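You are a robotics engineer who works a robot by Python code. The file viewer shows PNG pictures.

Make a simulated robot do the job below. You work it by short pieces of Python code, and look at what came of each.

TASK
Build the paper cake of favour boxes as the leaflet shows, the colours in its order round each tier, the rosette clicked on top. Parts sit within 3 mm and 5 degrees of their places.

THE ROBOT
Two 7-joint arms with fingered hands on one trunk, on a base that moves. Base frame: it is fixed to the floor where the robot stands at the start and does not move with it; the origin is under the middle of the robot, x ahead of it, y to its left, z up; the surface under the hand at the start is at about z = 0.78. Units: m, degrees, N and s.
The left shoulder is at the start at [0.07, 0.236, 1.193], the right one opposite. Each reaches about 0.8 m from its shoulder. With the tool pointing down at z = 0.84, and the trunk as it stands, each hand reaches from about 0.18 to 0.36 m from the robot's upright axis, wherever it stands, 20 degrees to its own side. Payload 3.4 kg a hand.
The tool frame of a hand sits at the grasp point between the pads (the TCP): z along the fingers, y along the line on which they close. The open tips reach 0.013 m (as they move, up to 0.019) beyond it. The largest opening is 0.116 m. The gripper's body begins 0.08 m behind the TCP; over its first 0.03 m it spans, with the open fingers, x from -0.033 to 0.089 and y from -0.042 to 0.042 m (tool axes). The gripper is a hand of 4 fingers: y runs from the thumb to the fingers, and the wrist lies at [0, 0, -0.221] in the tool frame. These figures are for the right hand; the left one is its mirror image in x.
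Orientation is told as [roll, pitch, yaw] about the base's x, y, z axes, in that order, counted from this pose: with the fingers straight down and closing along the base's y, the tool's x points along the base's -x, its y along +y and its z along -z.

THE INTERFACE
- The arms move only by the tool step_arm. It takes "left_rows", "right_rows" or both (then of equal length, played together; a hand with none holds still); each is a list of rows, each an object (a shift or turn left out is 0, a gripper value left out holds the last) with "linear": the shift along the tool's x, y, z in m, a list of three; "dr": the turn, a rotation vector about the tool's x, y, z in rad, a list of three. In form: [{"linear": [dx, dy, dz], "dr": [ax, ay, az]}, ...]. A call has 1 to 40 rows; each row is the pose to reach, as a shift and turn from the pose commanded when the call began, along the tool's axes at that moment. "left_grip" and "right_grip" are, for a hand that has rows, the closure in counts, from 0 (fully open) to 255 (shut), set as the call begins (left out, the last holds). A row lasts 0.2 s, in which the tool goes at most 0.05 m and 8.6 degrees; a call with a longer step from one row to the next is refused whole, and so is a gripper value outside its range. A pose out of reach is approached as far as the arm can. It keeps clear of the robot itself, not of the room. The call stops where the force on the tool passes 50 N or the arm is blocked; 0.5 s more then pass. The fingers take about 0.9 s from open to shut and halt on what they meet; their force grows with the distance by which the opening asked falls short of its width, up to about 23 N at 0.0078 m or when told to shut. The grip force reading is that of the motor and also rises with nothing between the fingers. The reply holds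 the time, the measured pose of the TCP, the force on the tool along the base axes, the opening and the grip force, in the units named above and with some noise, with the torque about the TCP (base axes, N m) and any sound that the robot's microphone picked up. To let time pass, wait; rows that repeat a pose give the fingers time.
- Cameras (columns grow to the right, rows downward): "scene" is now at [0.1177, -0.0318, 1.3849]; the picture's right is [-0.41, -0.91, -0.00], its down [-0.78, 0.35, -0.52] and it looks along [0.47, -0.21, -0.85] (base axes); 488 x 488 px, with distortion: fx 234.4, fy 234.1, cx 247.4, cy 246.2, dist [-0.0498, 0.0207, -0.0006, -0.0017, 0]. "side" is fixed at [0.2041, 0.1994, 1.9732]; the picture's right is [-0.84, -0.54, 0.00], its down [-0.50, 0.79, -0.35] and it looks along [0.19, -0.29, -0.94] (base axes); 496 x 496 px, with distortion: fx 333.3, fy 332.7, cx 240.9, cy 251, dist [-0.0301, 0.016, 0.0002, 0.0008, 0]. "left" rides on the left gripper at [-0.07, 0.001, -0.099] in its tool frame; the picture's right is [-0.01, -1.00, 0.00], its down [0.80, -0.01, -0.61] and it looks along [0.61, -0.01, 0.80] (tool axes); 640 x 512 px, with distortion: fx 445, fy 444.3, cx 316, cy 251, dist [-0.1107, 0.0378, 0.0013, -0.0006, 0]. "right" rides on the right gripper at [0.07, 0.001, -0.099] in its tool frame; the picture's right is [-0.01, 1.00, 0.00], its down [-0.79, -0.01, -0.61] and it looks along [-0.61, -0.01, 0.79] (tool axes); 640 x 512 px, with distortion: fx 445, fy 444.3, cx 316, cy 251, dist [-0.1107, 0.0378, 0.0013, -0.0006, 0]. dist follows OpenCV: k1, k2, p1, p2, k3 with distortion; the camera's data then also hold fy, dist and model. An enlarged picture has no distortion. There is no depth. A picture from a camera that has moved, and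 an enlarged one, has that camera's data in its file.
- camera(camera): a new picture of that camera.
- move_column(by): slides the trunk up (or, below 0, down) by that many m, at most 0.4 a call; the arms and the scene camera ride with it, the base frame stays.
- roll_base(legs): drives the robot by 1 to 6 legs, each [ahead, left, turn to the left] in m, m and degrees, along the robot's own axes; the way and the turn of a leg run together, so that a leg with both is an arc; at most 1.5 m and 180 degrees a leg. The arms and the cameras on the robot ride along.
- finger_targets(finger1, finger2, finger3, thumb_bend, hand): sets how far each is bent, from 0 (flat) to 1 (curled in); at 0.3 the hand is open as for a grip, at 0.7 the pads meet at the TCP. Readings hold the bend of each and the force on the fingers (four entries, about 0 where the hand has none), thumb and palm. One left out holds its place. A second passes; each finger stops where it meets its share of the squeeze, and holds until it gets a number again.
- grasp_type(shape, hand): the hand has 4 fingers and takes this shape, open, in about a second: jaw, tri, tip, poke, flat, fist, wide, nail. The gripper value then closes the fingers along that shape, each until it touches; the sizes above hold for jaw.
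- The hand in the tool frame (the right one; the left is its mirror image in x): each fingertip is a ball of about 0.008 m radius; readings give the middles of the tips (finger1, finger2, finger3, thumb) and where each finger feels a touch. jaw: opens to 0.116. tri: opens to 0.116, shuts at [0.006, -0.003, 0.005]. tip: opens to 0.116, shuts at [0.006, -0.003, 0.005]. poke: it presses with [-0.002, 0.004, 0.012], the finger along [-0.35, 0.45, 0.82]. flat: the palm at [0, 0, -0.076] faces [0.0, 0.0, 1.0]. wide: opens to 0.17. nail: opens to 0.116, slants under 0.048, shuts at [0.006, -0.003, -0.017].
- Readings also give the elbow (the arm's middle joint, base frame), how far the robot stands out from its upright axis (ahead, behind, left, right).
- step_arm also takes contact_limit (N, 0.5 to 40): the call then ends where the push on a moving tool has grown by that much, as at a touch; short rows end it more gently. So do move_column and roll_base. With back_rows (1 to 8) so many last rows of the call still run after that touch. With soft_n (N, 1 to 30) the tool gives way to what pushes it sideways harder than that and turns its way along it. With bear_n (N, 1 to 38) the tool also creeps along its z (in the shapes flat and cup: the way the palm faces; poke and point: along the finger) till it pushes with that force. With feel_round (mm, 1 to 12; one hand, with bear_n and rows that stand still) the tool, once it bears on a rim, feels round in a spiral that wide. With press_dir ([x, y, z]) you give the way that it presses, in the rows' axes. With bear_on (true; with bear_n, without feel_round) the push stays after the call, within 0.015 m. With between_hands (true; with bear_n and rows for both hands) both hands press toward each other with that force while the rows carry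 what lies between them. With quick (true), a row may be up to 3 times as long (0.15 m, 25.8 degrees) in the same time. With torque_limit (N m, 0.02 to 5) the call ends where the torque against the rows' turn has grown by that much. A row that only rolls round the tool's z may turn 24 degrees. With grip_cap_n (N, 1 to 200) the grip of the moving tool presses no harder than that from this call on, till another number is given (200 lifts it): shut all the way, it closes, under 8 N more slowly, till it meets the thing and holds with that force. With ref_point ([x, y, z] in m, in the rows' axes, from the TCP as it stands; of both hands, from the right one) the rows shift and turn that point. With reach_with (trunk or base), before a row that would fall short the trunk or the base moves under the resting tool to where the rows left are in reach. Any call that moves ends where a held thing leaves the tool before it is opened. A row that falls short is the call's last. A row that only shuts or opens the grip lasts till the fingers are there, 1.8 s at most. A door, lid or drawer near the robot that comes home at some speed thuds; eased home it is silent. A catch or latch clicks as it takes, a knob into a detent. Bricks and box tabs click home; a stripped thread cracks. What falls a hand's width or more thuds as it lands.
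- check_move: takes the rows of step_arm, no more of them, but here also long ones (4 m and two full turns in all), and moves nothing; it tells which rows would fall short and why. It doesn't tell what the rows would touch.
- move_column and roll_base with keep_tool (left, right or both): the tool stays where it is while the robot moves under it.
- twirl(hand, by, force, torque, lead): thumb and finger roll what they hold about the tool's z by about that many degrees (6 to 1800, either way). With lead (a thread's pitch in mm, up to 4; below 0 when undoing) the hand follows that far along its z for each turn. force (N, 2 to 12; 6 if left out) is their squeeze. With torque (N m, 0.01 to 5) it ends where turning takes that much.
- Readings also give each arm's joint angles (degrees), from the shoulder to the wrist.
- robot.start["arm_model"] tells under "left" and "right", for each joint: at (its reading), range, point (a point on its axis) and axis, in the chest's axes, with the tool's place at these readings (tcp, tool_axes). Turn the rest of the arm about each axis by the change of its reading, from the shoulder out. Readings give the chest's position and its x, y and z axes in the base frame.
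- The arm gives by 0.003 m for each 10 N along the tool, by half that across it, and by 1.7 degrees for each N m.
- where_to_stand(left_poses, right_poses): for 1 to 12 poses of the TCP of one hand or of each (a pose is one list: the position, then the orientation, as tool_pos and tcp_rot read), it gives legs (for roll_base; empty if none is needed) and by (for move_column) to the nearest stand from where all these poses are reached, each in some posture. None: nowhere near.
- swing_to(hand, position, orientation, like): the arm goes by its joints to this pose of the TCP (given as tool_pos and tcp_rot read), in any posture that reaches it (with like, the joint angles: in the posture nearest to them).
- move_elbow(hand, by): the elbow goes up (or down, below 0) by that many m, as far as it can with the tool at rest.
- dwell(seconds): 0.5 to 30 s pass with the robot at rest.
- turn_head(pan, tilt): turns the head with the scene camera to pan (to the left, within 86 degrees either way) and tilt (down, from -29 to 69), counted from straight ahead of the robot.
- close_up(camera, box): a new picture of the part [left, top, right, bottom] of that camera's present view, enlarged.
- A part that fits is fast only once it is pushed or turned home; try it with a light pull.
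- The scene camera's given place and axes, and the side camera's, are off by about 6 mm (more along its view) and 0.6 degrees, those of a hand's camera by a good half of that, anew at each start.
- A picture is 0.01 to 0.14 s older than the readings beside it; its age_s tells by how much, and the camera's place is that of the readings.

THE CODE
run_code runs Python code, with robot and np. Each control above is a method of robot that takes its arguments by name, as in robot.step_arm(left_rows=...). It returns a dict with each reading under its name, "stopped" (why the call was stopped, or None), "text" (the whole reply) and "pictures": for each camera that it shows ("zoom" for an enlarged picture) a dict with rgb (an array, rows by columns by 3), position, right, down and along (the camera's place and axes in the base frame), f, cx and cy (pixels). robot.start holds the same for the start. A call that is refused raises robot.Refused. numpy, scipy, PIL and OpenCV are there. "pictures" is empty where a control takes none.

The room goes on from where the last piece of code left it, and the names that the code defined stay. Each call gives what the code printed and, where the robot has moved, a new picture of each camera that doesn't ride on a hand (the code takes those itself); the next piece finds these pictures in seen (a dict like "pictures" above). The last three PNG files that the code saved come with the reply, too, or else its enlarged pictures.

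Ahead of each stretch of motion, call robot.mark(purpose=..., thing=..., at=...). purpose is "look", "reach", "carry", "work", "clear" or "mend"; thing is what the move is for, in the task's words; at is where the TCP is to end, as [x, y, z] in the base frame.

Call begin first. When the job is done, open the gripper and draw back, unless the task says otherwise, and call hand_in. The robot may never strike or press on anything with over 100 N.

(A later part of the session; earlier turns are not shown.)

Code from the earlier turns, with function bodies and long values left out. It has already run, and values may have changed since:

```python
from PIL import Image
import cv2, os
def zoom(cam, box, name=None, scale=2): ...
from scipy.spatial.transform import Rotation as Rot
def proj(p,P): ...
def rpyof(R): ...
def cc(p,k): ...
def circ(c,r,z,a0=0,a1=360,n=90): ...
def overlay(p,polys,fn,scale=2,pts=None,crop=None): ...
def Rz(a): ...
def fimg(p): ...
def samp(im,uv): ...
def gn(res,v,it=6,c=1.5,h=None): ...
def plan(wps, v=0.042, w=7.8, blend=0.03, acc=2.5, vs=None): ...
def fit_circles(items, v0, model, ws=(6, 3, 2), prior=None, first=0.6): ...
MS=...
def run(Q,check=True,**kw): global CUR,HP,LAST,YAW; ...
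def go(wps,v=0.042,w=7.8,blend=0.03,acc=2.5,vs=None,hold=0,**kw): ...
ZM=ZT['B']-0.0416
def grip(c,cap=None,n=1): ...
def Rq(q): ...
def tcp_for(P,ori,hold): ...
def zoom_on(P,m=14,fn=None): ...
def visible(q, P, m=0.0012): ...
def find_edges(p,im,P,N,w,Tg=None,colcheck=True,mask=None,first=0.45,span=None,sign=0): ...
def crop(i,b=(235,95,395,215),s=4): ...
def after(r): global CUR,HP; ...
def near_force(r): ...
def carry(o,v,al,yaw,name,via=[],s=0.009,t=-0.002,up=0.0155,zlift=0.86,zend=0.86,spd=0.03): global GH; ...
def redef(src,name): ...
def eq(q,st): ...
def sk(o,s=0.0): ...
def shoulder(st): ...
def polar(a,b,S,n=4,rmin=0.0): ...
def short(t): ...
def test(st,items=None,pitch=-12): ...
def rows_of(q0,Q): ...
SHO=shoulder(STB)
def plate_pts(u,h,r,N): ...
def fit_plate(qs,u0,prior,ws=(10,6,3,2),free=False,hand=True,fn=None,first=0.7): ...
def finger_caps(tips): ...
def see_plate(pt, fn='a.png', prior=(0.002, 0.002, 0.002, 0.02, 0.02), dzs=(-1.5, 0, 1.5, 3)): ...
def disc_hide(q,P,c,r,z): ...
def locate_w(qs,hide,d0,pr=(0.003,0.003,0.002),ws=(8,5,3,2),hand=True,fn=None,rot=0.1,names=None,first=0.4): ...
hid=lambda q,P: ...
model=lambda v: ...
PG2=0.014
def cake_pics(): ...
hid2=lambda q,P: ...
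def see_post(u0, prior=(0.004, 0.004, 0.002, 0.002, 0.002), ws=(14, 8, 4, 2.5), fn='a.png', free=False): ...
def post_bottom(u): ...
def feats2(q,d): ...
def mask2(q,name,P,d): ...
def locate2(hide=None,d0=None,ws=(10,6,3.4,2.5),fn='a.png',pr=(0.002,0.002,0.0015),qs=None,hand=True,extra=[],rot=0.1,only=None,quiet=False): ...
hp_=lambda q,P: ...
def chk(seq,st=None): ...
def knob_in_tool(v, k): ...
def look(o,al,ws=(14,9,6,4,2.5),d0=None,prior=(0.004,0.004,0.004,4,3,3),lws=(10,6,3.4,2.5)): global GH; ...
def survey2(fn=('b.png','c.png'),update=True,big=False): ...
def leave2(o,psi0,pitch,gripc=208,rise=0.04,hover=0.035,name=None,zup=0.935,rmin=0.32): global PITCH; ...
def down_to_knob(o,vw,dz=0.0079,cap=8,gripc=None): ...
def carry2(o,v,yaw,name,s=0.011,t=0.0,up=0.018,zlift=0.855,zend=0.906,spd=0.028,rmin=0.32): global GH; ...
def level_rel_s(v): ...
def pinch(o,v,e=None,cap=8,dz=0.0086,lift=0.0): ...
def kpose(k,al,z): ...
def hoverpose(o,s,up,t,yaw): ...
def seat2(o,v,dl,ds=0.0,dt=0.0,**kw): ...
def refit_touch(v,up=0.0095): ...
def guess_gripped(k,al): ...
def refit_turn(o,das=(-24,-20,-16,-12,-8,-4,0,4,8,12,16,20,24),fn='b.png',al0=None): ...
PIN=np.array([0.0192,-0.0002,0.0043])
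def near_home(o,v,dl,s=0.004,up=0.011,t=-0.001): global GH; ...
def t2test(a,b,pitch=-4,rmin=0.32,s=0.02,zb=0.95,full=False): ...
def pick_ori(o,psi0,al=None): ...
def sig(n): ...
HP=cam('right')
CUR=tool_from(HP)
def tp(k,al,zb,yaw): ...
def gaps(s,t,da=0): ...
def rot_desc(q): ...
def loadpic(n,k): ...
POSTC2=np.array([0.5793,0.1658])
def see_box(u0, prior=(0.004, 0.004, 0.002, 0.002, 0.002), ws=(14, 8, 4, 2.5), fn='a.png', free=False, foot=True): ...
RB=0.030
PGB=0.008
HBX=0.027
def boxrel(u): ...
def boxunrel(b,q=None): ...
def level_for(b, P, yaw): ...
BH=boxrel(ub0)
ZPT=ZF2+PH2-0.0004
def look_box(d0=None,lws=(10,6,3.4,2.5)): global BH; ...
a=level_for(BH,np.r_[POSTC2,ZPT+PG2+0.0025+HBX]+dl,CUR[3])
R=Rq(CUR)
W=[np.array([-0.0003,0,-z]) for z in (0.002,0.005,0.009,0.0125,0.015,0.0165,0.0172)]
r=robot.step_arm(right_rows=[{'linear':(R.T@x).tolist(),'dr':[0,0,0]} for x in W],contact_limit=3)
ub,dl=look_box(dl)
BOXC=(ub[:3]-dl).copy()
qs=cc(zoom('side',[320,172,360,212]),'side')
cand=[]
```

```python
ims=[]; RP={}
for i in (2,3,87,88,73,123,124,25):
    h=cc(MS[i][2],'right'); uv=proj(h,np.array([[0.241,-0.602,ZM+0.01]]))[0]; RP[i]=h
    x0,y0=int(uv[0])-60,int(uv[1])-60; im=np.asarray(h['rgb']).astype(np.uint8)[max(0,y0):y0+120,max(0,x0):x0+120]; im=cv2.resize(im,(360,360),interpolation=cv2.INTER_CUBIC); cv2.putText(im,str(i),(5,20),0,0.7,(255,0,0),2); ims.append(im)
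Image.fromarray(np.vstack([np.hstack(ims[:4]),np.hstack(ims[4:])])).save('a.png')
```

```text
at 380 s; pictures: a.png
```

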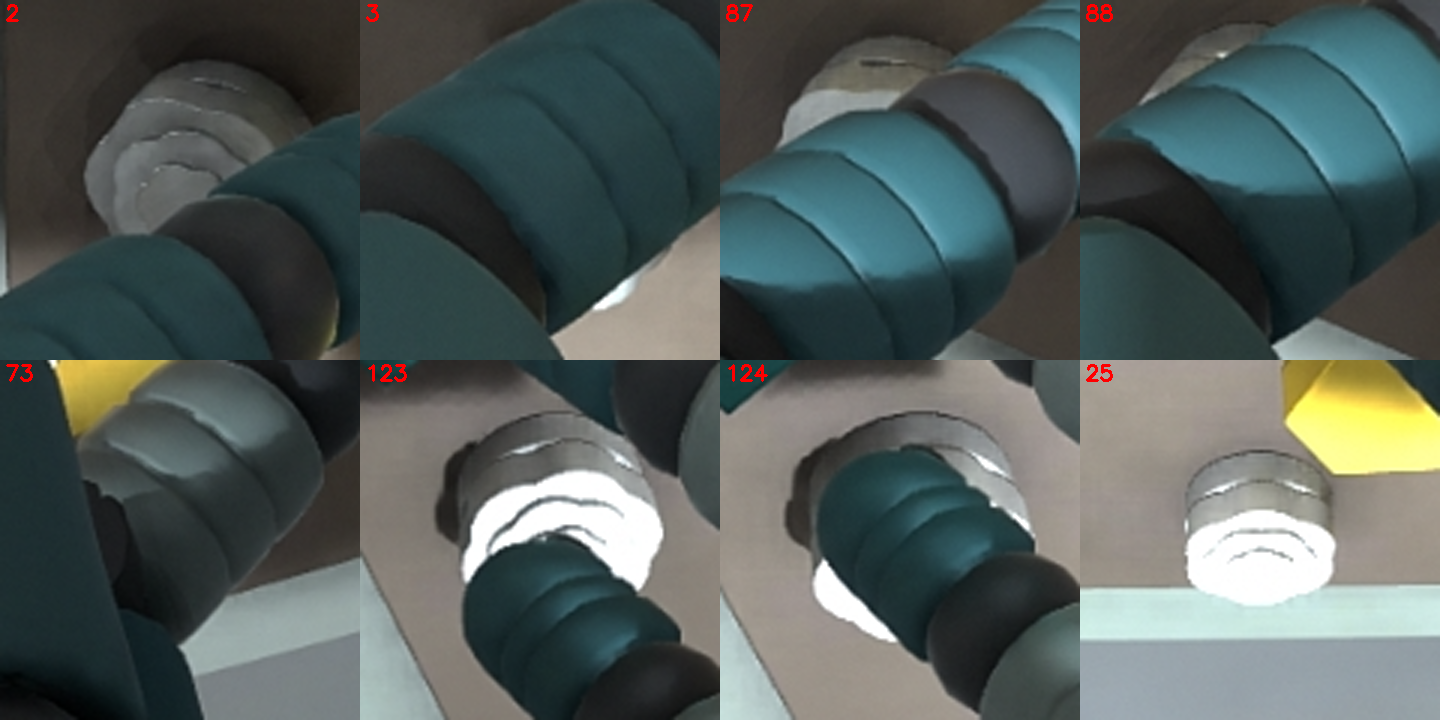

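```python
def ro_polys(c,r=0.0155,h1=0.007,h2=0.015,h3=0.021): return [circ(c,r,ZM),circ(c,r,ZM+h1),circ(c,r,ZM+h2),circ(c,r*0.45,ZM+h3)]
def ang_to(q,c): return np.degrees(np.arctan2(q['position'][1]-c[1],q['position'][0]-c[0]))
c0=np.array([0.2405,-0.602]); items=[]
for q in (RP[25],RP[123],RP[124],qs):
    a=ang_to(q,c0); items.append((q,0,a-70,a+70,1))
vr,ni,nn,med,M_=fit_circles(items,[*c0,0.0155],lambda v:[(v[0],v[1],ZM,v[2])],ws=(8,5,3,2),prior=[0.005,0.005,0.002]); print(vr,ni,nn,med)
ims=[]
for q in (RP[2],RP[25],RP[123],qs):
    uv=proj(q,np.array([[*vr[:2],ZM+0.01]]))[0]; hw=50 if q is not qs else 80
    im=overlay(q,ro_polys(vr[:2],vr[2]),None,scale=6,crop=[uv[0]-hw,uv[1]-hw,uv[0]+hw,uv[1]+hw]); ims.append(cv2.resize(im,(600,600)))
Image.fromarray(np.vstack([np.hstack(ims[:2]),np.hstack(ims[2:])])).save('a.png')
```

```text
[ 0.2401 -0.6032  0.0149] 44 69 0.7090587416612004
at 380 s; pictures: a.png
```

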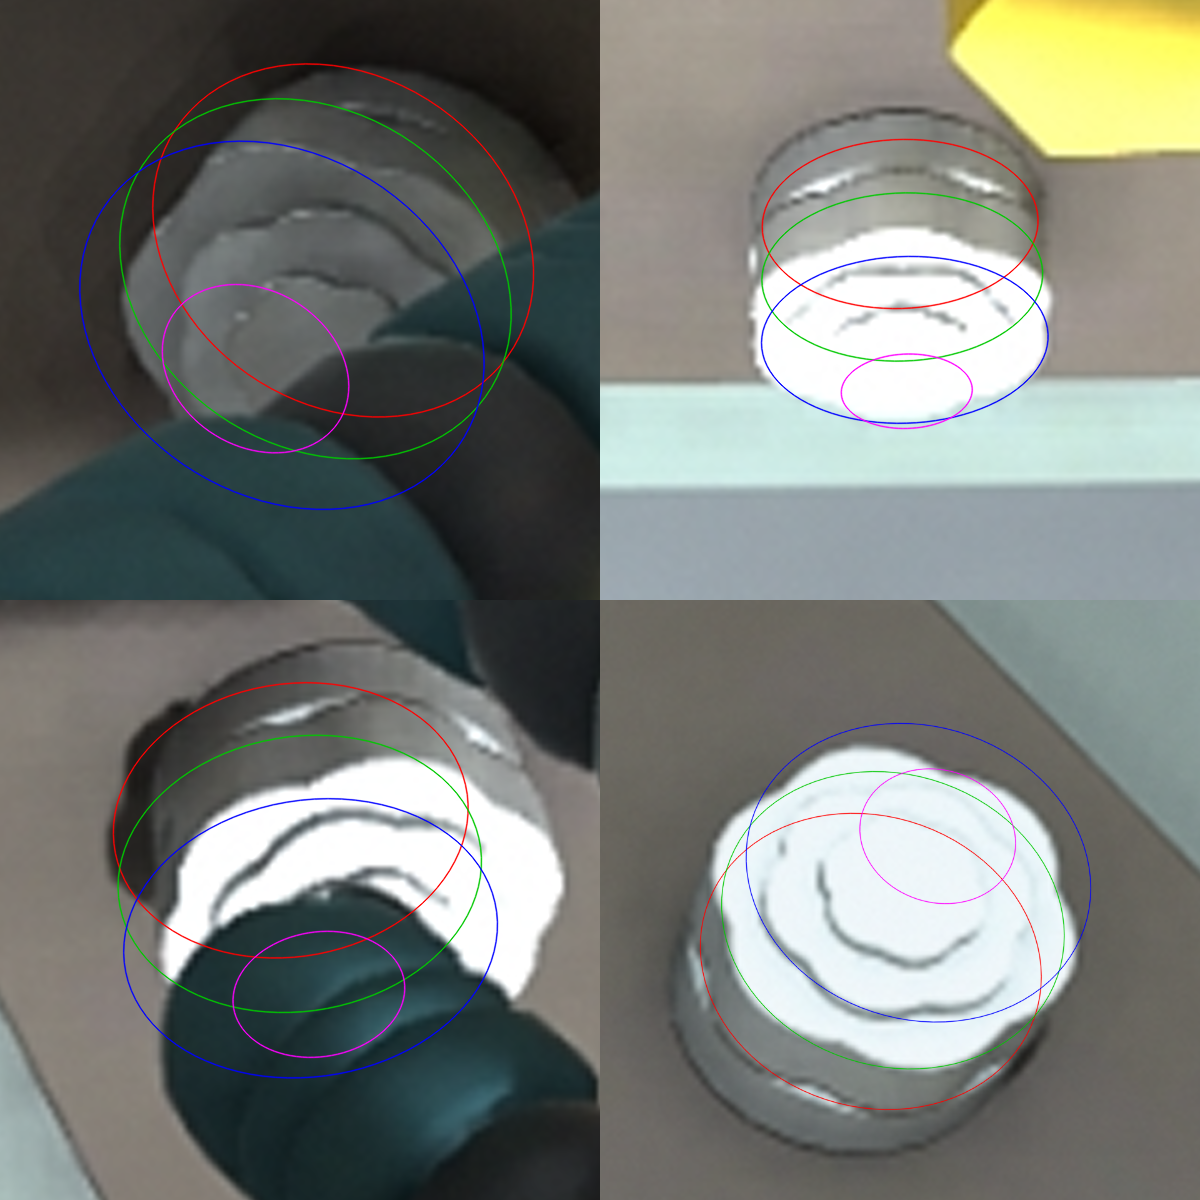

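```python
c0=np.array([0.2402,-0.598]); items=[]
for q in (RP[25],RP[123],RP[124],qs):
    a=ang_to(q,c0); items.append((q,0,a-60,a+60,1))
vr,ni,nn,med,M_=fit_circles(items,[*c0,0.016],lambda v:[(v[0],v[1],ZM,v[2])],ws=(3,2.5,2),prior=[0.005,0.005,0.0005]); print(vr,ni,nn,med)
ims=[]
for q in (RP[2],RP[25],RP[123],qs):
    uv=proj(q,np.array([[*vr[:2],ZM+0.01]]))[0]; hw=50 if q is not qs else 80
    im=overlay(q,ro_polys(vr[:2],vr[2],h3=0.0185),None,scale=6,crop=[uv[0]-hw,uv[1]-hw,uv[0]+hw,uv[1]+hw]); ims.append(cv2.resize(im,(600,600)))
Image.fromarray(np.vstack([np.hstack(ims[:2]),np.hstack(ims[2:])])).save('a.png')
up0=CUR.copy(); up0[2]=0.945
for yaw in (20,10,0,-10,-20,-40,-60):
    h=tcp_for([*vr[:2],ZM+0.05],[yaw,0,0],PIN); g=tcp_for([*vr[:2],ZM+0.0105],[yaw,0,0],PIN)
    via=polar(up0,h,SHO,4,0.30); print(yaw, short(chk([up0]+via+[h,g])))
```

```text
[ 0.2398 -0.5993  0.0157] 59 80 0.5043445448277647
20 ok
10 ok
0 ok
-10 ok
-20 ok
-40 ok
-60 ok
at 380 s; pictures: scene, side, a.png
```

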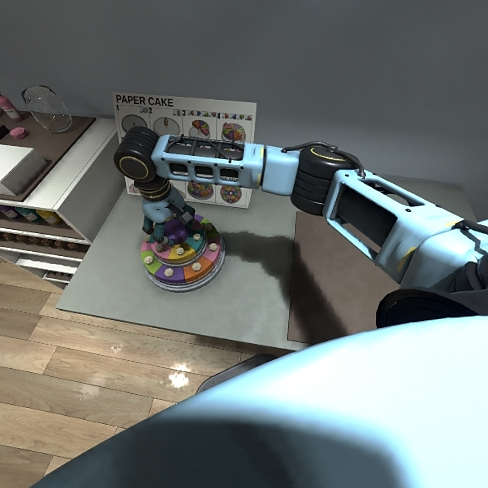

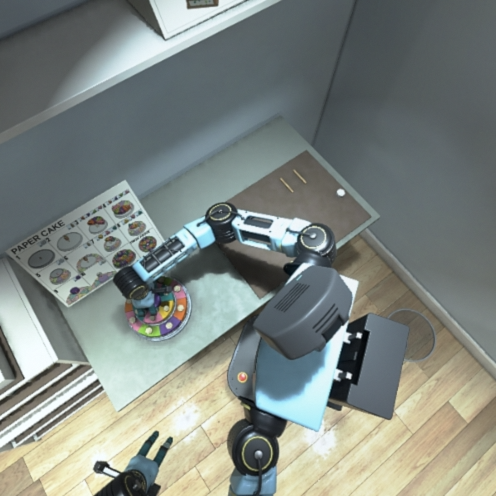

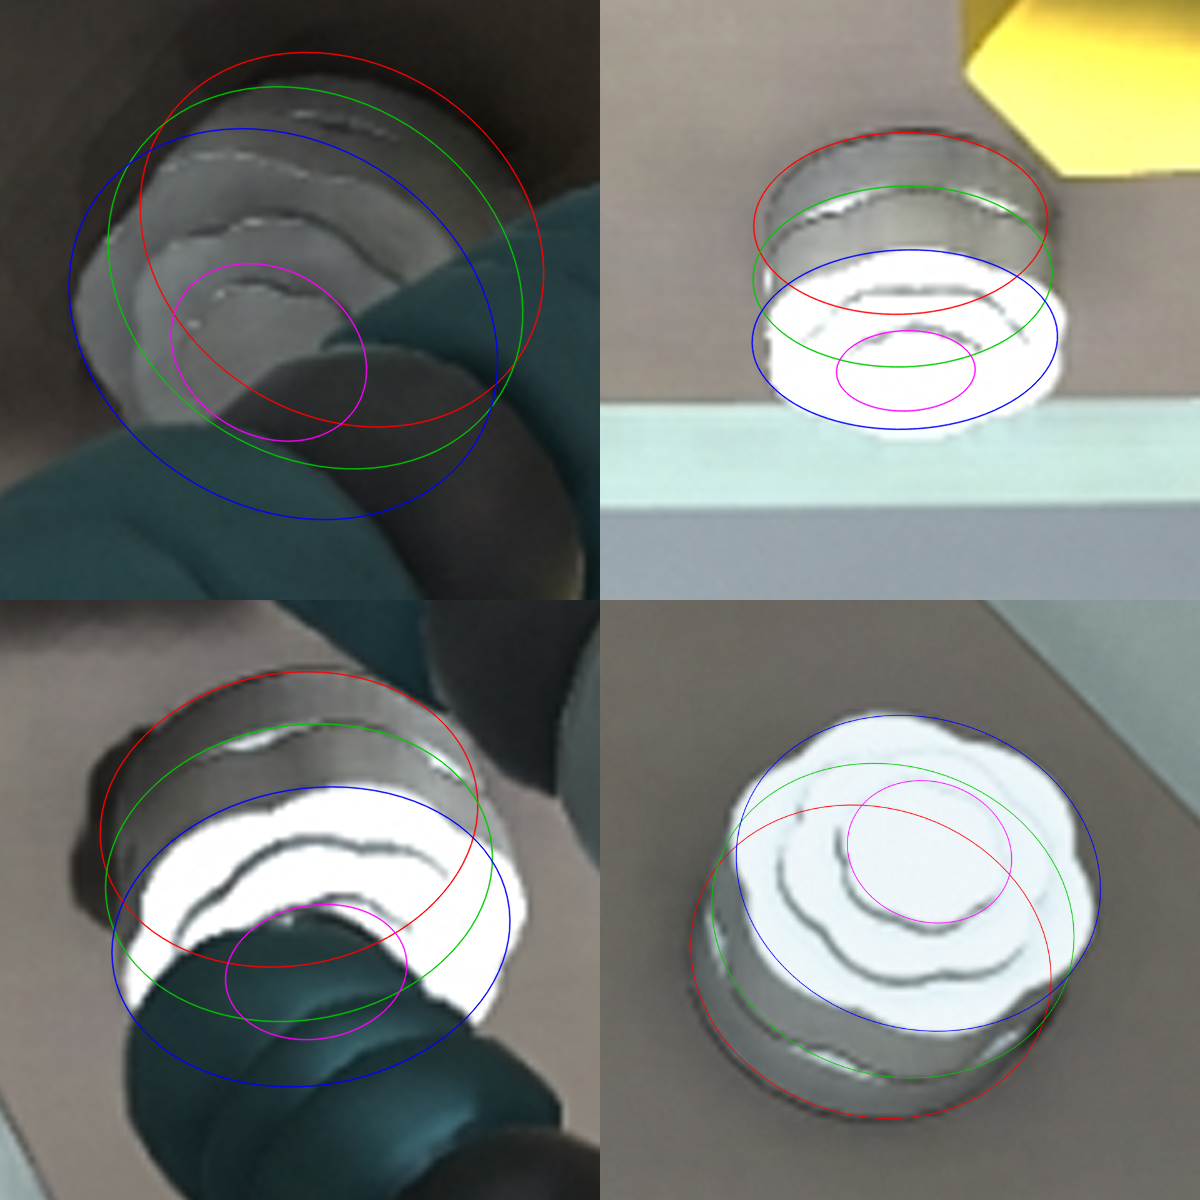

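```python
an=np.radians(np.arange(0,360,3.)); N=np.c_[np.cos(an),np.sin(an),0*an]; rr=np.arange(0.0115,0.019,0.0001)
im=fimg(qs).mean(2)[:,:,None]; rad=[]
for n_ in N:
    P=np.array([*vr[:2],ZM+0.015])+rr[:,None]*n_; val=samp(im,proj(qs,P))[:,0]; i=np.argmax(val<190); rad.append(rr[i])
rad=np.array(rad); 
for k in range(1,9):
    c=(rad*np.exp(-1j*k*an)).mean()*2; print(k,round(abs(c)*1000,2),round(np.degrees(-np.angle(c))/k,1))
print(rad.mean(),np.round(rad*1000,1))
```

```text
Traceback (most recent call last):
  File "code196", line 4, in <module>
    P=np.array([*vr[:2],ZM+0.015])+rr[:,None]*n_; val=samp(im,proj(qs,P))[:,0]; i=np.argmax(val<190); rad.append(rr[i])
                                                      ~~~~^^^^^^^^^^^^^^^
  File "code16", line 21, in samp
    def samp(im,uv): return np.stack([map_coordinates(im[:,:,k],[uv[...,1],uv[...,0]],order=1,mode='nearest') for k in range(3)],-1)
                                                      ~~^^^^^^^
IndexError: index 1 is out of bounds for axis 2 with size 1
at 380 s; pictures: none, as the robot has not moved
```

```python
rad=[]
for n_ in N:
    P=np.array([*vr[:2],ZM+0.015])+rr[:,None]*n_; val=samp(fimg(qs),proj(qs,P)).mean(1); i=np.argmax(val<185); rad.append(rr[i])
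rad=np.array(rad); 
for k in range(1,9):
    c=(rad*np.exp(-1j*k*an)).mean()*2; print(k,round(abs(c)*1000,2),round(np.degrees(-np.angle(c))/k,1))
print(rad.mean(),np.round(rad*1000,1))
```

```text
1 0.85 -91.6
2 0.93 -20.0
3 0.43 11.8
4 0.1 -21.8
5 0.4 -2.7
6 1.3 9.6
7 0.65 18.4
8 0.42 -19.8
0.014621666666666647 [16.2 16.2 16.3 16.4 16.4 16.4 16.3 16.3 16.1 16.  11.9 12.  11.9 11.8 11.7 11.6 11.5 11.5 11.5 11.5 11.5 16.6 16.7 16.7 16.7 16.6 11.5 11.5 11.5 11.5 11.5
 11.5 11.5 11.5 11.5 11.5 11.5 11.5 16.  16.1 16.1 16.2 16.2 16.1 16.  15.9 15.7 15.5 15.2 14.9 14.7 14.4 14.3 14.3 14.5 14.7 14.9 15.  15.2 15.3 15.3 15.4
 15.4 15.4 15.4 15.3 15.2 15.1 14.8 14.6 14.5 14.2 14.  13.8 13.9 14.2 14.4 14.7 14.9 15.  15.2 15.3 15.4 15.5 15.4 15.4 15.4 15.3 15.1 15.  14.8 14.6 14.4
 14.2 14.2 14.4 14.7 15.  15.1 15.4 15.6 15.7 15.8 15.9 16.  15.9 15.9 15.8 15.6 15.5 15.3 15.1 14.9 14.8 14.8 15.  15.2 15.4 15.7 15.9]
at 380 s; pictures: none, as the robot has not moved
```

```python
q=zoom('scene',[190,152,271,233],None)
im=np.asarray(q['rgb']).astype(np.uint8); print(im.shape)
q2=zoom('scene',[217,179,245,207],'a.png',2)
```

```text
(488, 488, 3)
at 380 s; pictures: a.png
```

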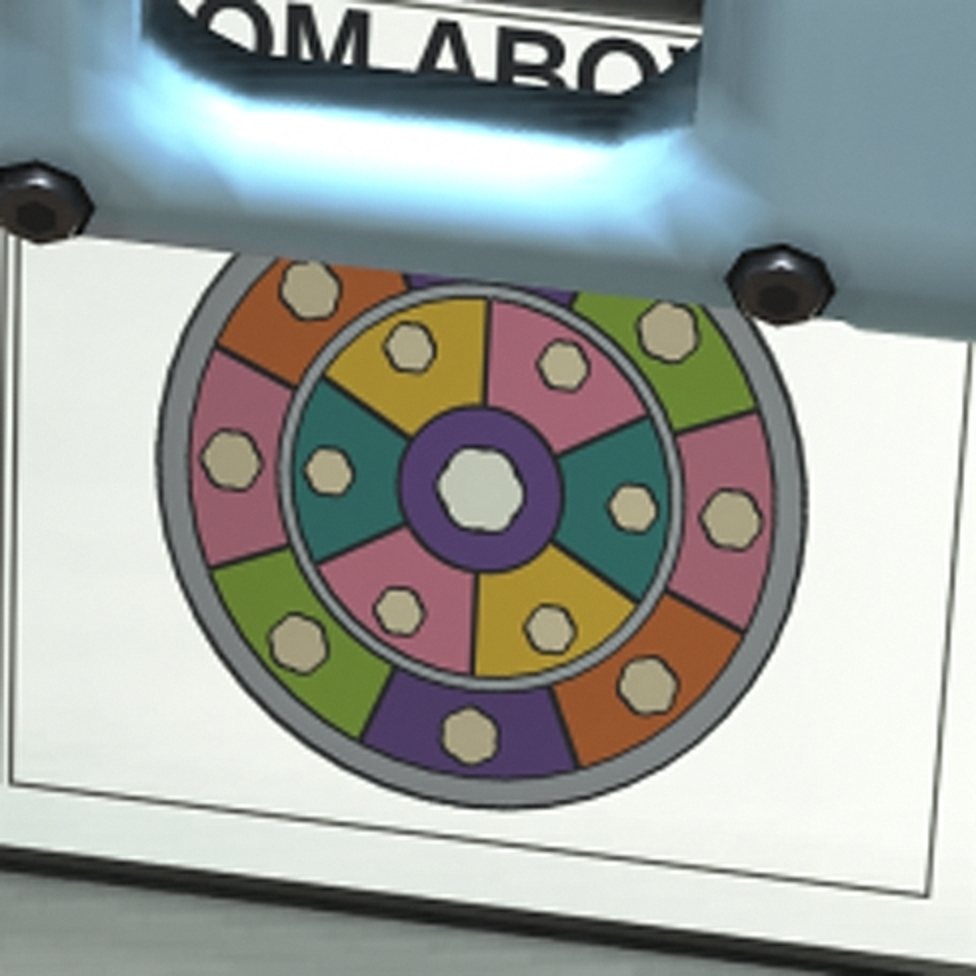

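```python
BOX_ON=True; RO=np.array(vr[:2]); YR=8.7
h=tcp_for([*RO,ZM+0.048],[YR,0,0],PIN); u_=h.copy(); u_[2]+=0.04
l=CUR.copy(); l[2]=0.958
st_=CUR.copy(); st_[2]+=0.002; s0=CUR.copy(); s0[2]+=0.0006
via=polar(l,u_,SHO,4,0.33)
for q in via: q[2]=max(q[2],0.92)
via[0][2]=0.955
Q=plan([st_,l]+via+[u_,h],vs=[0.026]+[0.045]*(len(via)+1)+[0.025],blend=[0.02,0.018]+[0.1]*len(via)+[0.035,0.03])
print(np.round(Q[:7,:3],3).tolist())
robot.mark(purpose='reach',thing='rosette',at=tcp_for([*RO,ZM+0.0105],[YR,0,0],PIN)[:3].tolist())
r=run(np.vstack([s0,st_,Q]),right_grip=167)
Image.fromarray(np.asarray(HP['rgb']).astype(np.uint8)).save('b.png')
q=zoom_on(np.vstack(ro_polys(RO,0.02)),m=15); overlay(q,ro_polys(RO,0.0158,h3=0.0185),'a.png',scale=1.5)
```

```text
[[0.58, 0.165, 0.908], [0.58, 0.165, 0.924], [0.58, 0.163, 0.949], [0.574, 0.126, 0.958], [0.566, 0.082, 0.957], [0.558, 0.038, 0.957], [0.551, -0.006, 0.956]]
t 387.3 stop None pos [0.2571, -0.5955, 0.8368] rot [0.2, -0.1, 8.7] F [-0.2, -0.1, 0.7] T [-0.03, 0.01, 0.01] w 0.0584 gf 0.1
   q [69.6, 132.3, -115.4, 87.0, 110.2, -51.4, -142.5] elbow [0.099, -0.4065, 1.2407] chest [0.0925, 0.0566, 1.195] ff [0.0, 0.1, 0.0, 0.0, 0.1, 0.0]
   >> right joints allow a turn about the tool's z of: [340.0, -30.0]
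   rows 27 err mm [-1.7  0.9 -2.7] deg [-0.02 -0.01 -0.06]
at 387 s; pictures: scene, side, b.png, a.png
```

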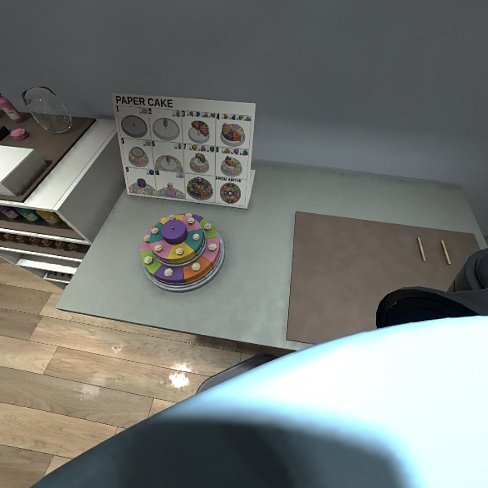

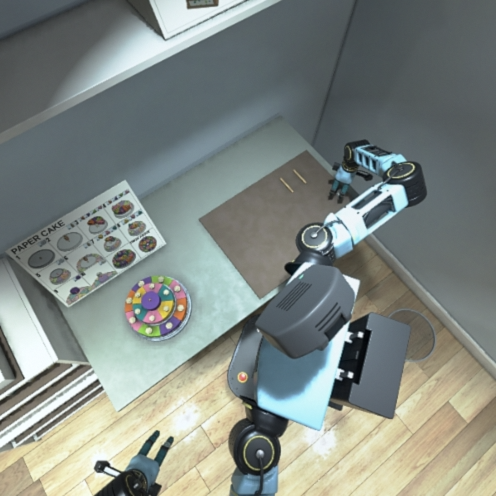

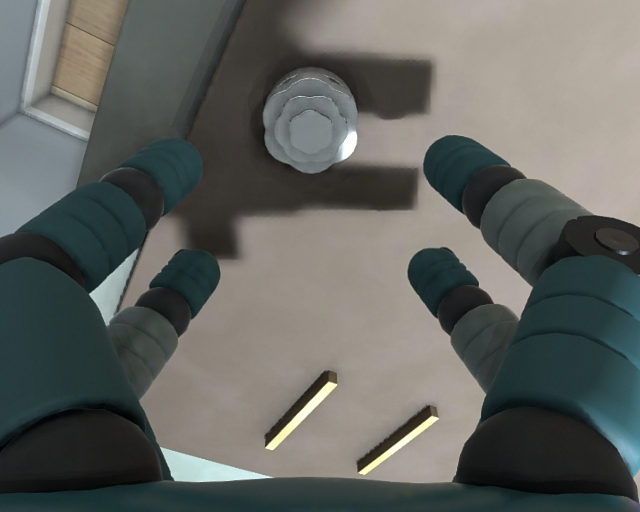

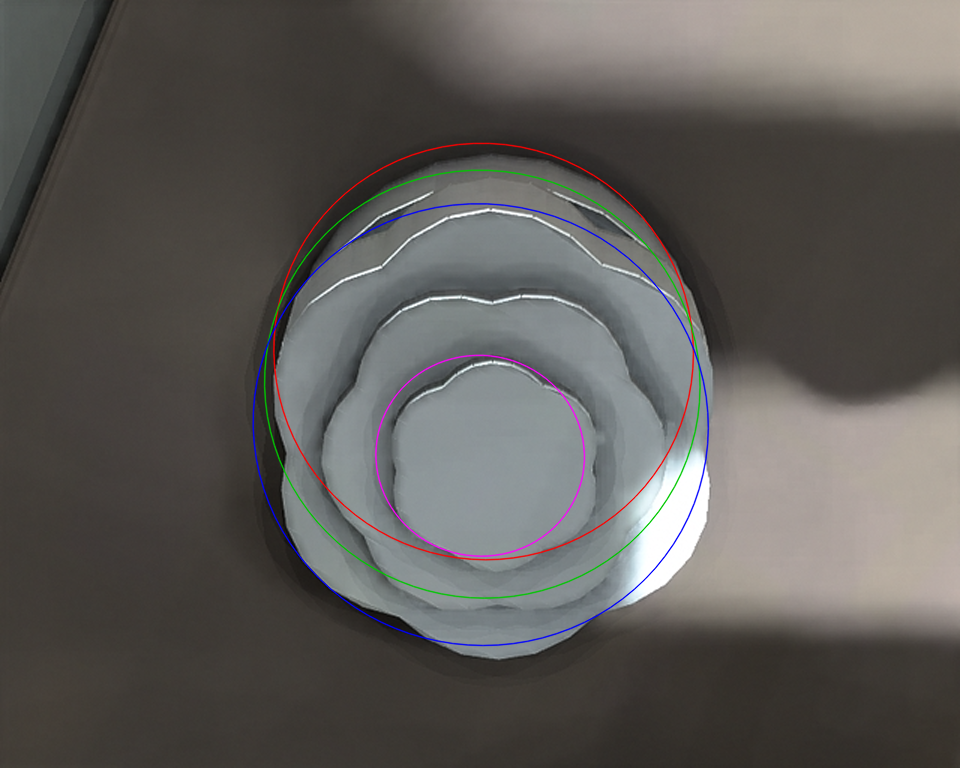

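```python
src='''
def ro_pts(u,S,ci,th):
    # u: foot centre, tilts (rad), turn (rad); S: R1,h1,R2,h2,R3,h3,depth,Rfoot
    if ci==0: r=np.full(len(th),S[7]); h=0; ph=0
    else:
        ph=(0,np.pi/6,0)[ci-1]; r=S[2*ci-2]*(1-S[6]*(1-np.abs(np.cos(3*(th-ph))))); h=S[2*ci-1]
    R=Rot.from_rotvec([u[3],u[4],0]).as_matrix()@Rot.from_rotvec([0,0,u[5]]).as_matrix()
    return np.c_[r*np.cos(th),r*np.sin(th),np.full(len(th),h)]@R.T+u[:3]
def see_ro(u0,prior=(0.003,0.003,0.001,0.002,0.002,0.1),ws=(20,12,7,4,2.5),fn='a.png',free=False,extra=[],S0=None):
    x=np.r_[u0[:6],RS if S0 is None else S0]; x0=x.copy(); pr=np.r_[prior,np.array([0.0005,0.001,0.001,0.001,0.001,0.001,0.03,0.0005])*(1 if free else 1e-3)]
    TH=np.radians(np.arange(0,360,5.)+2.5)
    q=zoom_on(np.vstack([ro_pts(x,x[6:]*[1.2,1,1,1,1,1,1,1.2],ci,TH) for ci in range(4)]+extra),m=16)
    for w in ws:
        M=[]
        for ci in range(4):
            P=ro_pts(x,x[6:],ci,TH); Tg=ro_pts(x,x[6:],ci,TH+1e-3)-ro_pts(x,x[6:],ci,TH-1e-3); Tg/=np.linalg.norm(Tg,axis=1)[:,None]; N=np.cross(Tg,[0,0,1.])
            D=q['position']-P; D[:,2]=0; fac=(D*N).sum(1)/np.linalg.norm(D,axis=1); m=visible(q,P,0.0015)
            if ci==0: m&=fac>0.6
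            else: m&=np.abs(np.cos(3*(TH-(0,np.pi/6,0)[ci-1])))>0.3
            if ci==1 and w>7: m&=fac<-0.2
            if ci>1 and w>7: continue
            if m.sum()<3: continue
            e,n,ok=find_edges(q,fimg(q),P,N,w,Tg=Tg,colcheck=False,first=0.6,mask=m)
            if ok.sum()>3: M.append((ci,TH[ok],e[ok],n[ok]))
        def res(y):
            r=np.concatenate([((proj(q,ro_pts(y,y[6:],ci,th))-e)*n).sum(1)/1.0 for ci,th,e,n in M]); return np.r_[r,(y-x0)/pr],len(r)
        x,r,cov=gn(res,x,c=max(1,w/2))
    R=Rq(CUR); print('rosette foot',np.round(x[:3]*1000,1),'tilt, turn',np.round(np.degrees(x[3:6]),2),'in',int((np.abs(r[:-14])<2).sum()),'of',len(r)-14,'sd',np.round(np.sqrt(np.diag(cov))[:5]*1000,2),'in tool',np.round(R.T@(x[:3]-CUR[:3])*1000,1))
    if free: print('   shape',np.round(x[6:]*1000,2))
    T2=np.radians(np.arange(0,361,2.))
    if fn: overlay(q,[ro_pts(x,x[6:],ci,T2) for ci in range(4)]+extra,fn,scale=1.5,pts=np.vstack([m[2] for m in M]))
    return x
'''
exec(src)
RS=np.array([0.016,0.015,0.012,0.017,0.0073,0.019,0.11,0.016])
x=see_ro(np.r_[RO+[0.0006,0.001],ZM,0,0,np.radians(9)],free=True,prior=(0.003,0.003,0.0003,0.001,0.001,0.1))
```

```text
rosette foot [ 240.8 -598.2  788.4] tilt, turn [-0.02  0.01  8.89] in 186 of 190 sd [0.21 0.03 0.3  0.96 0.98] in tool [16.6 -0.4 49.6]
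   shape [16.15 14.42 11.95 16.28  7.44 17.93 99.28 14.27]
at 387 s; pictures: a.png
```

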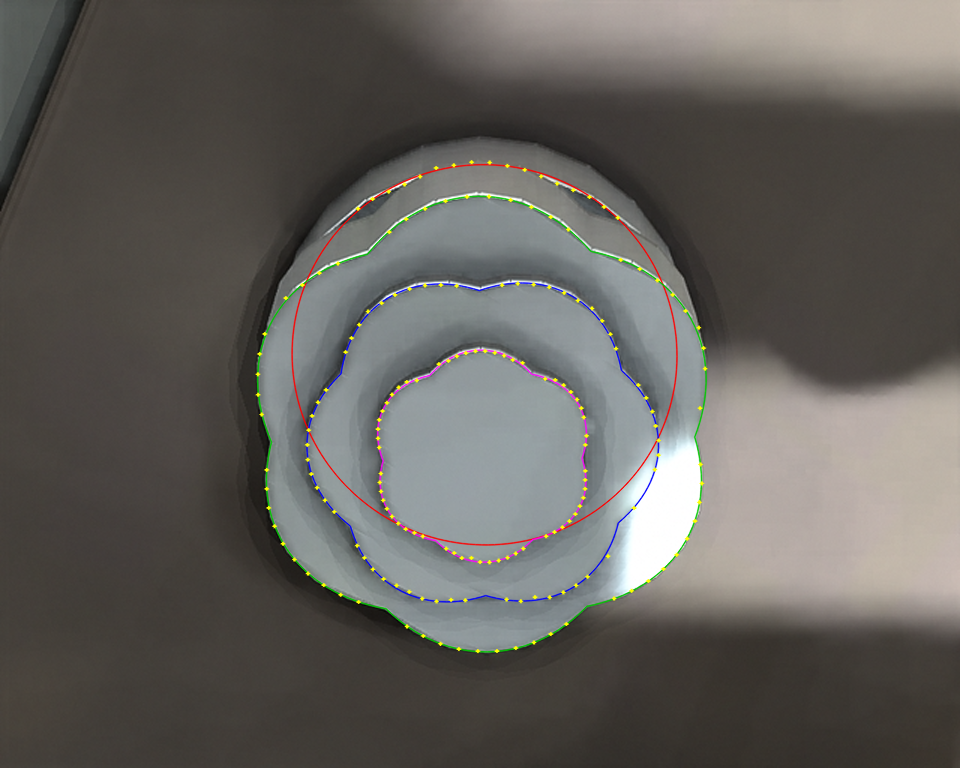

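```python
src=src.replace("e,n,ok=find_edges(q,fimg(q),P,N,w,Tg=Tg,colcheck=False,first=0.6,mask=m)","e,n,ok=find_edges(q,fimg(q),P,N*(1 if ci else -1),w,Tg=Tg,colcheck=False,first=0.6 if ci else 0.35,mask=m)").replace("r=np.full(len(th),S[7])","r=np.full(len(th),S[0])")
exec(src); ROSRC=src
x=see_ro(x[:6],free=True,prior=(0.003,0.003,0.0003,0.001,0.001,0.1),S0=np.r_[x[6:13],0.016],ws=(10,7,4,2.5))
```

```text
rosette foot [ 241.  -598.2  788.4] tilt, turn [-0.02  0.03  8.86] in 188 of 192 sd [0.12 0.02 0.3  0.96 0.98] in tool [16.3 -0.4 49.7]
   shape [16.22 13.79 12.   15.65  7.47 17.29 97.86 16.  ]
at 387 s; pictures: a.png
```

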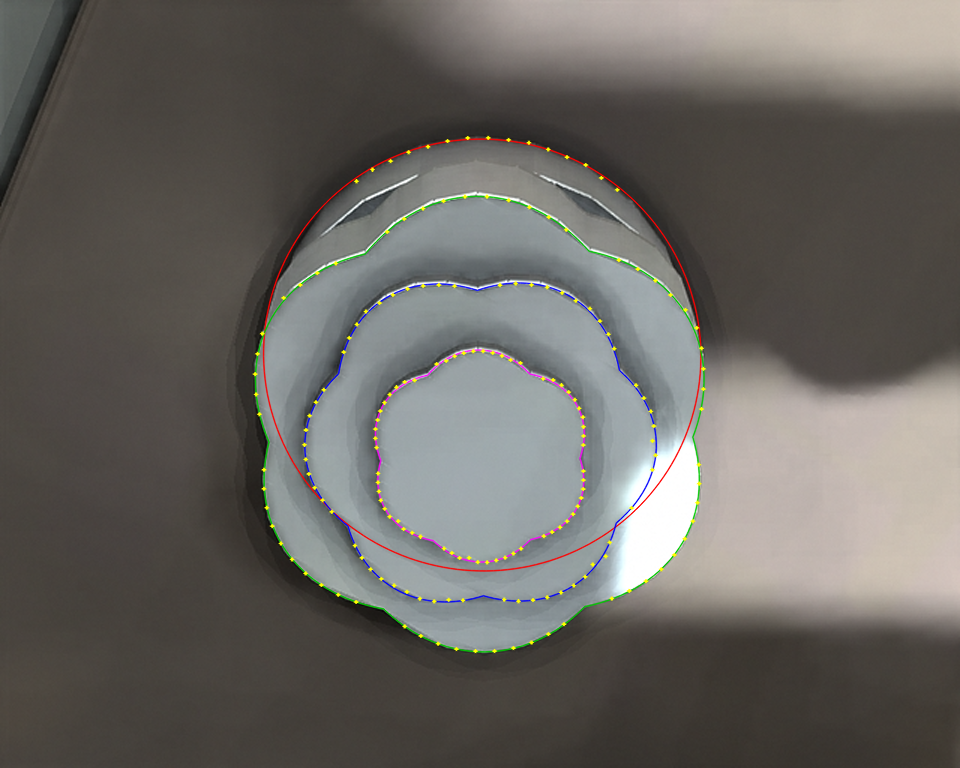

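```python
RS=x[6:].copy(); YR=np.degrees(x[5])
tg=tcp_for(x[:3]+[0,0,0.0108],[YR,0,0],PIN); t1=tg.copy(); t1[2]+=0.018
r=go([t1,tg],v=0.009,blend=0.012,acc=2,right_grip=190,grip_cap_n=10)
x=see_ro(x[:6],prior=(0.003,0.003,0.002,0.001,0.001,0.02),ws=(24,16,10,7,4,2.5)); print(r['right_fingertips'])
```

```text
t 388.9 stop None pos [0.262, -0.5937, 0.8031] rot [0.2, -0.2, 8.7] F [-0.2, 0.3, 0.5] T [-0.02, 0.02, 0.0] w 0.0428 gf 0.0
   q [73.7, 128.0, -122.3, 83.3, 110.3, -47.6, -142.6] elbow [0.1111, -0.4151, 1.2231] chest [0.0926, 0.0564, 1.1951] ff [0.1, 0.0, 0.1, 0.1, 0.1, 0.0]
   >> right joints allow a turn about the tool's z of: [340.0, -30.0]
   rows 6 err mm [ 0.4  0.9 -1.3] deg [-0.25  0.05 -0.14]
rosette foot [ 240.7 -597.6  788.4] tilt, turn [-0.05  0.09  8.79] in 189 of 195 sd [0.04 0.02 0.06 0.94 0.9 ] in tool [20.  -0.5 13.7]
[[0.0188, 0.0289, 0.0044], [-0.0198, 0.0296, 0.0035], [-0.019, -0.0295, 0.0052], [0.0186, -0.0282, 0.005]]
at 389 s; pictures: scene, side, a.png
```

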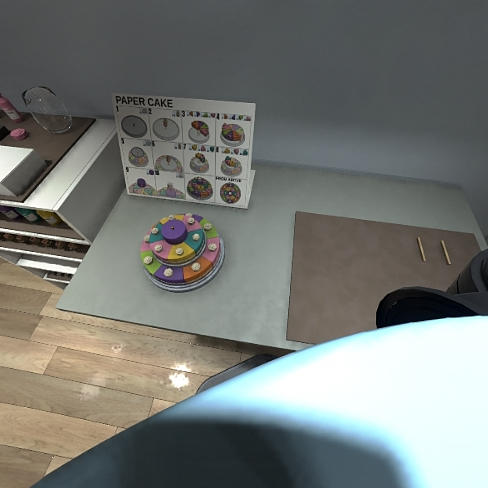

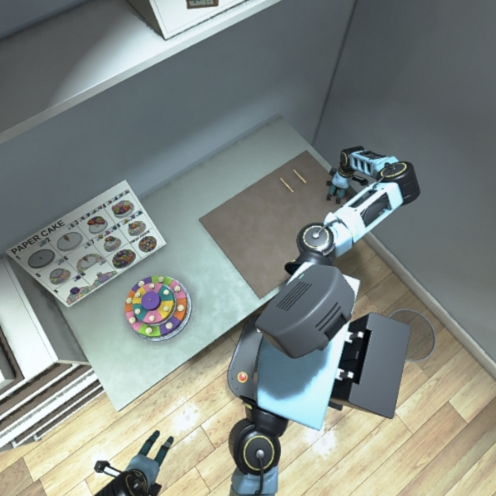

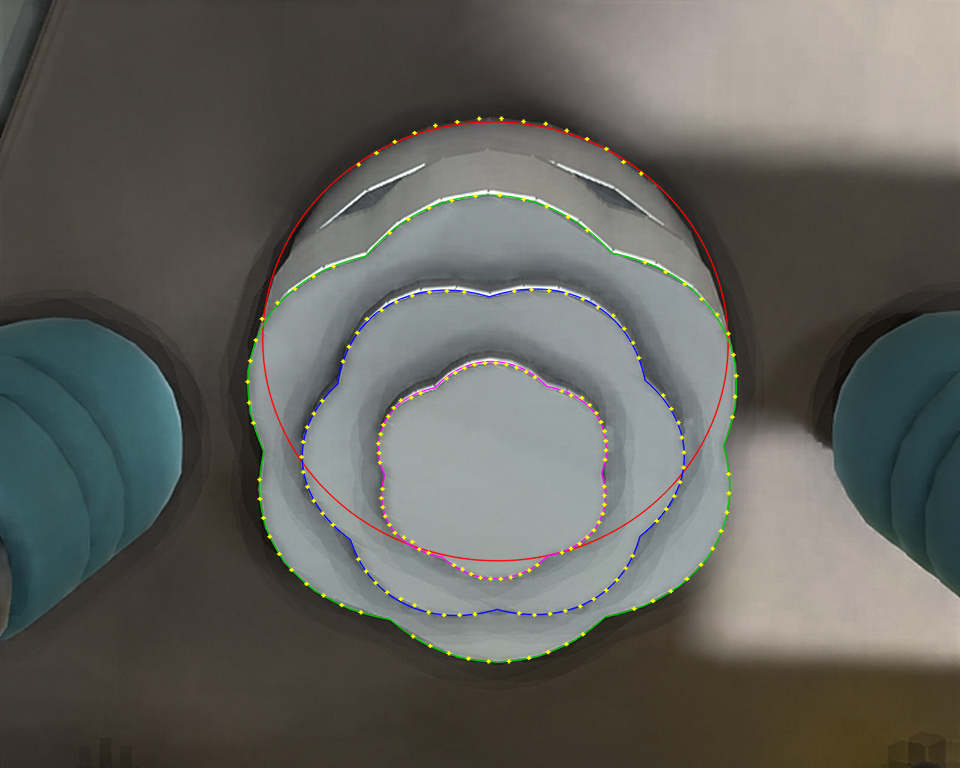

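```python
w_=[0.0010,-0.0003,-0.0009]
r=robot.step_arm(right_rows=[{'linear':w_,'dr':[0,0,0]}]*4,right_grip=255,grip_cap_n=10); after(r)
if near_force(r)<6: r=grip(255,10,2)
x=see_ro(x[:6],prior=(0.003,0.003,0.002,0.02,0.02,0.05),ws=(24,16,10,7,4,2.5)); print(r['right_fingertips'])
```

```text
t 390.2 stop None pos [0.2597, -0.5943, 0.804] rot [0.2, -0.2, 8.7] F [0.6, -0.2, 0.0] T [0.03, 0.02, -0.02] w 0.0244 gf 0.0
   q [73.7, 128.2, -122.2, 83.3, 110.3, -47.6, -142.7] elbow [0.1111, -0.4151, 1.2231] chest [0.0926, 0.0565, 1.195] ff [0.3, 0.1, 0.0, 0.0, 0.1, 0.0]
   >> right joints allow a turn about the tool's z of: [340.0, -30.0]
t 391.3 stop None pos [0.2598, -0.5943, 0.8039] rot [0.2, -0.2, 8.7] F [0.9, 0.8, 0.3] T [0.02, 0.01, -0.02] w 0.0175 gf 9.1
   q [73.7, 128.2, -122.2, 83.3, 110.3, -47.6, -142.7] elbow [0.1111, -0.4151, 1.2231] chest [0.0926, 0.0565, 1.195] ff [7.4, 0.1, 0.0, 0.1, 7.5, 0.0]
   >> right joints allow a turn about the tool's z of: [340.0, -30.0]
    right_touch: [[0.0201, 0.015, 0.0041], -, -, [0.0207, -0.0148, 0.0042]]
   tips [[0.0189, 0.0215, 0.0041], [-0.0193, 0.0077, 0.0042], [-0.0193, -0.004, 0.0037], [0.0188, -0.0215, 0.0038]]
rosette foot [ 240.1 -597.1  790.3] tilt, turn [-1.17  0.54  8.45] in 175 of 179 sd [0.05 0.05 0.07 2.96 1.85] in tool [20.2  0.1 13.2]
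[[0.0189, 0.0215, 0.0041], [-0.0193, 0.0077, 0.0042], [-0.0193, -0.004, 0.0037], [0.0188, -0.0215, 0.0038]]
at 391 s; pictures: scene, side, a.png
```

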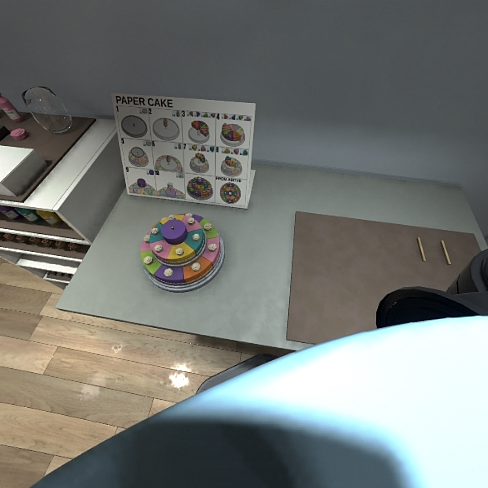

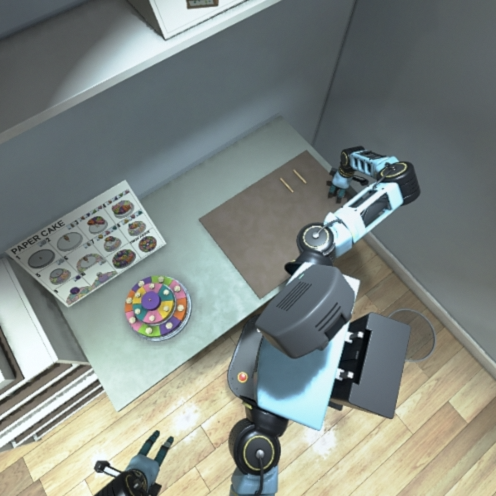

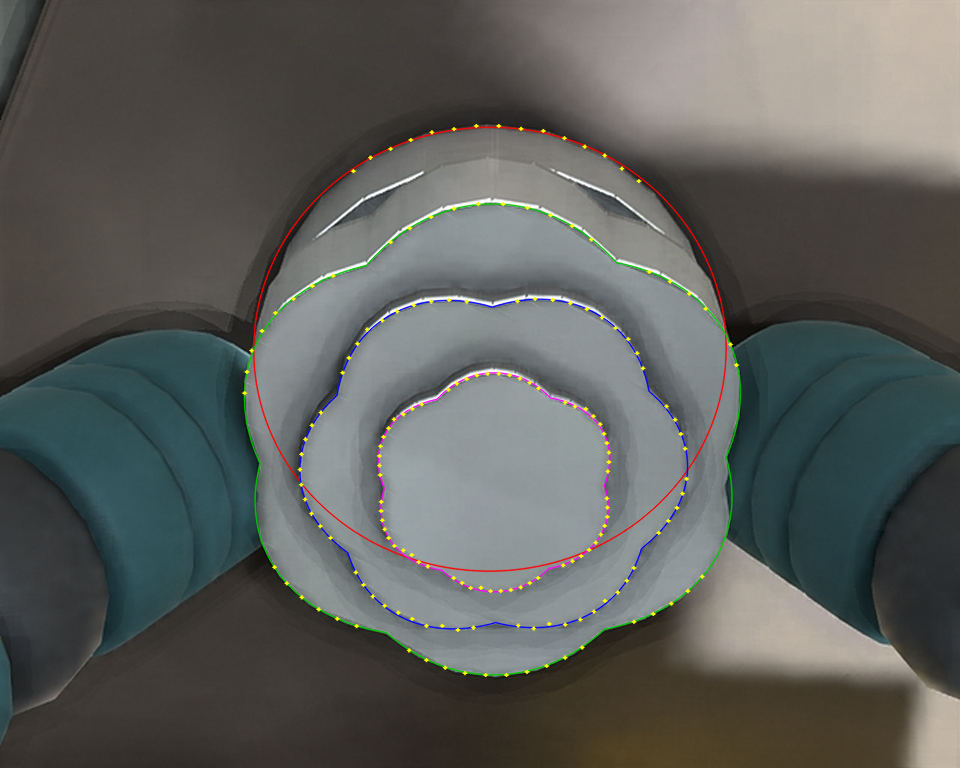

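```python
def rorel(x):
    R=Rq(CUR); Rw=Rot.from_rotvec([x[3],x[4],0]).as_matrix()@Rot.from_rotvec([0,0,x[5]]).as_matrix(); return R.T@(x[:3]-CUR[:3]),R.T@Rw
def rounrel(b):
    R=Rq(CUR); Rw=R@b[1]; n=Rw[:,2]; return np.r_[CUR[:3]+R@b[0],-n[1],n[0],np.arctan2(Rw[1,0],Rw[0,0])]
def ro_tool(b,P,turn=8.6):
    R=Rz(turn)@b[1].T; e=rpyof(R); return np.r_[np.array(P)-R@b[0],e[2],e[0],e[1]]
x0=x.copy(); x0[3:5]*=0.5; RH=rorel(x0)
hov=ro_tool(RH,BOXC+[0,0,PGB+0.011]+[0.001,-0.0003,-0.0003]); u_=hov.copy(); u_[2]+=0.012
l=CUR.copy(); l[2]+=0.04; via=polar(l,u_,SHO,4,0.33)
for q,f in zip(via,(0.25,0.7,1.0)): q[2]=l[2]+(u_[2]-l[2])*f
Q=plan([CUR,l]+via+[u_,hov],vs=[0.018]+[0.036]*(len(via)+1)+[0.012],w=6.5,blend=[0.018,0.025]+[0.1]*len(via)+[0.012,0.012],acc=3)
print(len(Q),hov,np.round(Q[::3,:3],3).tolist())
robot.mark(purpose='carry',thing='rosette',at=ro_tool(RH,BOXC)[:3].tolist())
r=run(Q)
Image.fromarray(np.asarray(HP['rgb']).astype(np.uint8)).save('b.png')
x=see_ro(rounrel(RH),prior=(0.003,0.003,0.002,0.05,0.05,0.05),ws=(24,16,10,7,4,2.5),extra=[circ(BOXC,RB,BOXC[2])]); print(r['right_fingertips'])
```

```text
30 [ 0.6008  0.1676  0.9401  8.8405  0.6377 -0.3878] [[0.26, -0.594, 0.806], [0.275, -0.577, 0.846], [0.344, -0.496, 0.859], [0.411, -0.415, 0.875], [0.475, -0.332, 0.901], [0.518, -0.238, 0.927], [0.537, -0.135, 0.945], [0.557, -0.03, 0.952], [0.58, 0.075, 0.952], [0.601, 0.167, 0.948]]
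t 398.5 stop None pos [0.6007, 0.1668, 0.9397] rot [0.8, -0.1, 9.2] F [0.3, -0.5, 0.5] T [-0.03, -0.01, 0.02] w 0.0171 gf 10.0
   q [75.8, 8.1, -75.1, 70.5, 72.5, -96.1, -27.9] elbow [0.4739, -0.1151, 1.1338] chest [0.0943, 0.059, 1.1948] ff [8.1, 0.0, 0.0, 0.0, 8.3, 0.0]
   >> right joints allow a turn about the tool's z of: [210.0, -140.0]
    right_touch: [[0.0194, 0.0149, 0.0039], -, -, [0.0201, -0.015, 0.0046]]
   rows 30 err mm [-0.6 -0.9  0.9] deg [0.33 0.21 0.3 ]
rosette foot [579.8 163.6 927.1] tilt, turn [-0.12 -0.54  9.74] in 169 of 173 sd [0.07 0.07 0.1  4.49 2.6 ] in tool [20.7 -0.  13.9]
[[0.0187, 0.02, 0.0036], [-0.0193, 0.0077, 0.0042], [-0.0193, -0.004, 0.0037], [0.019, -0.0206, 0.0038]]
at 399 s; pictures: scene, side, b.png, a.png
```

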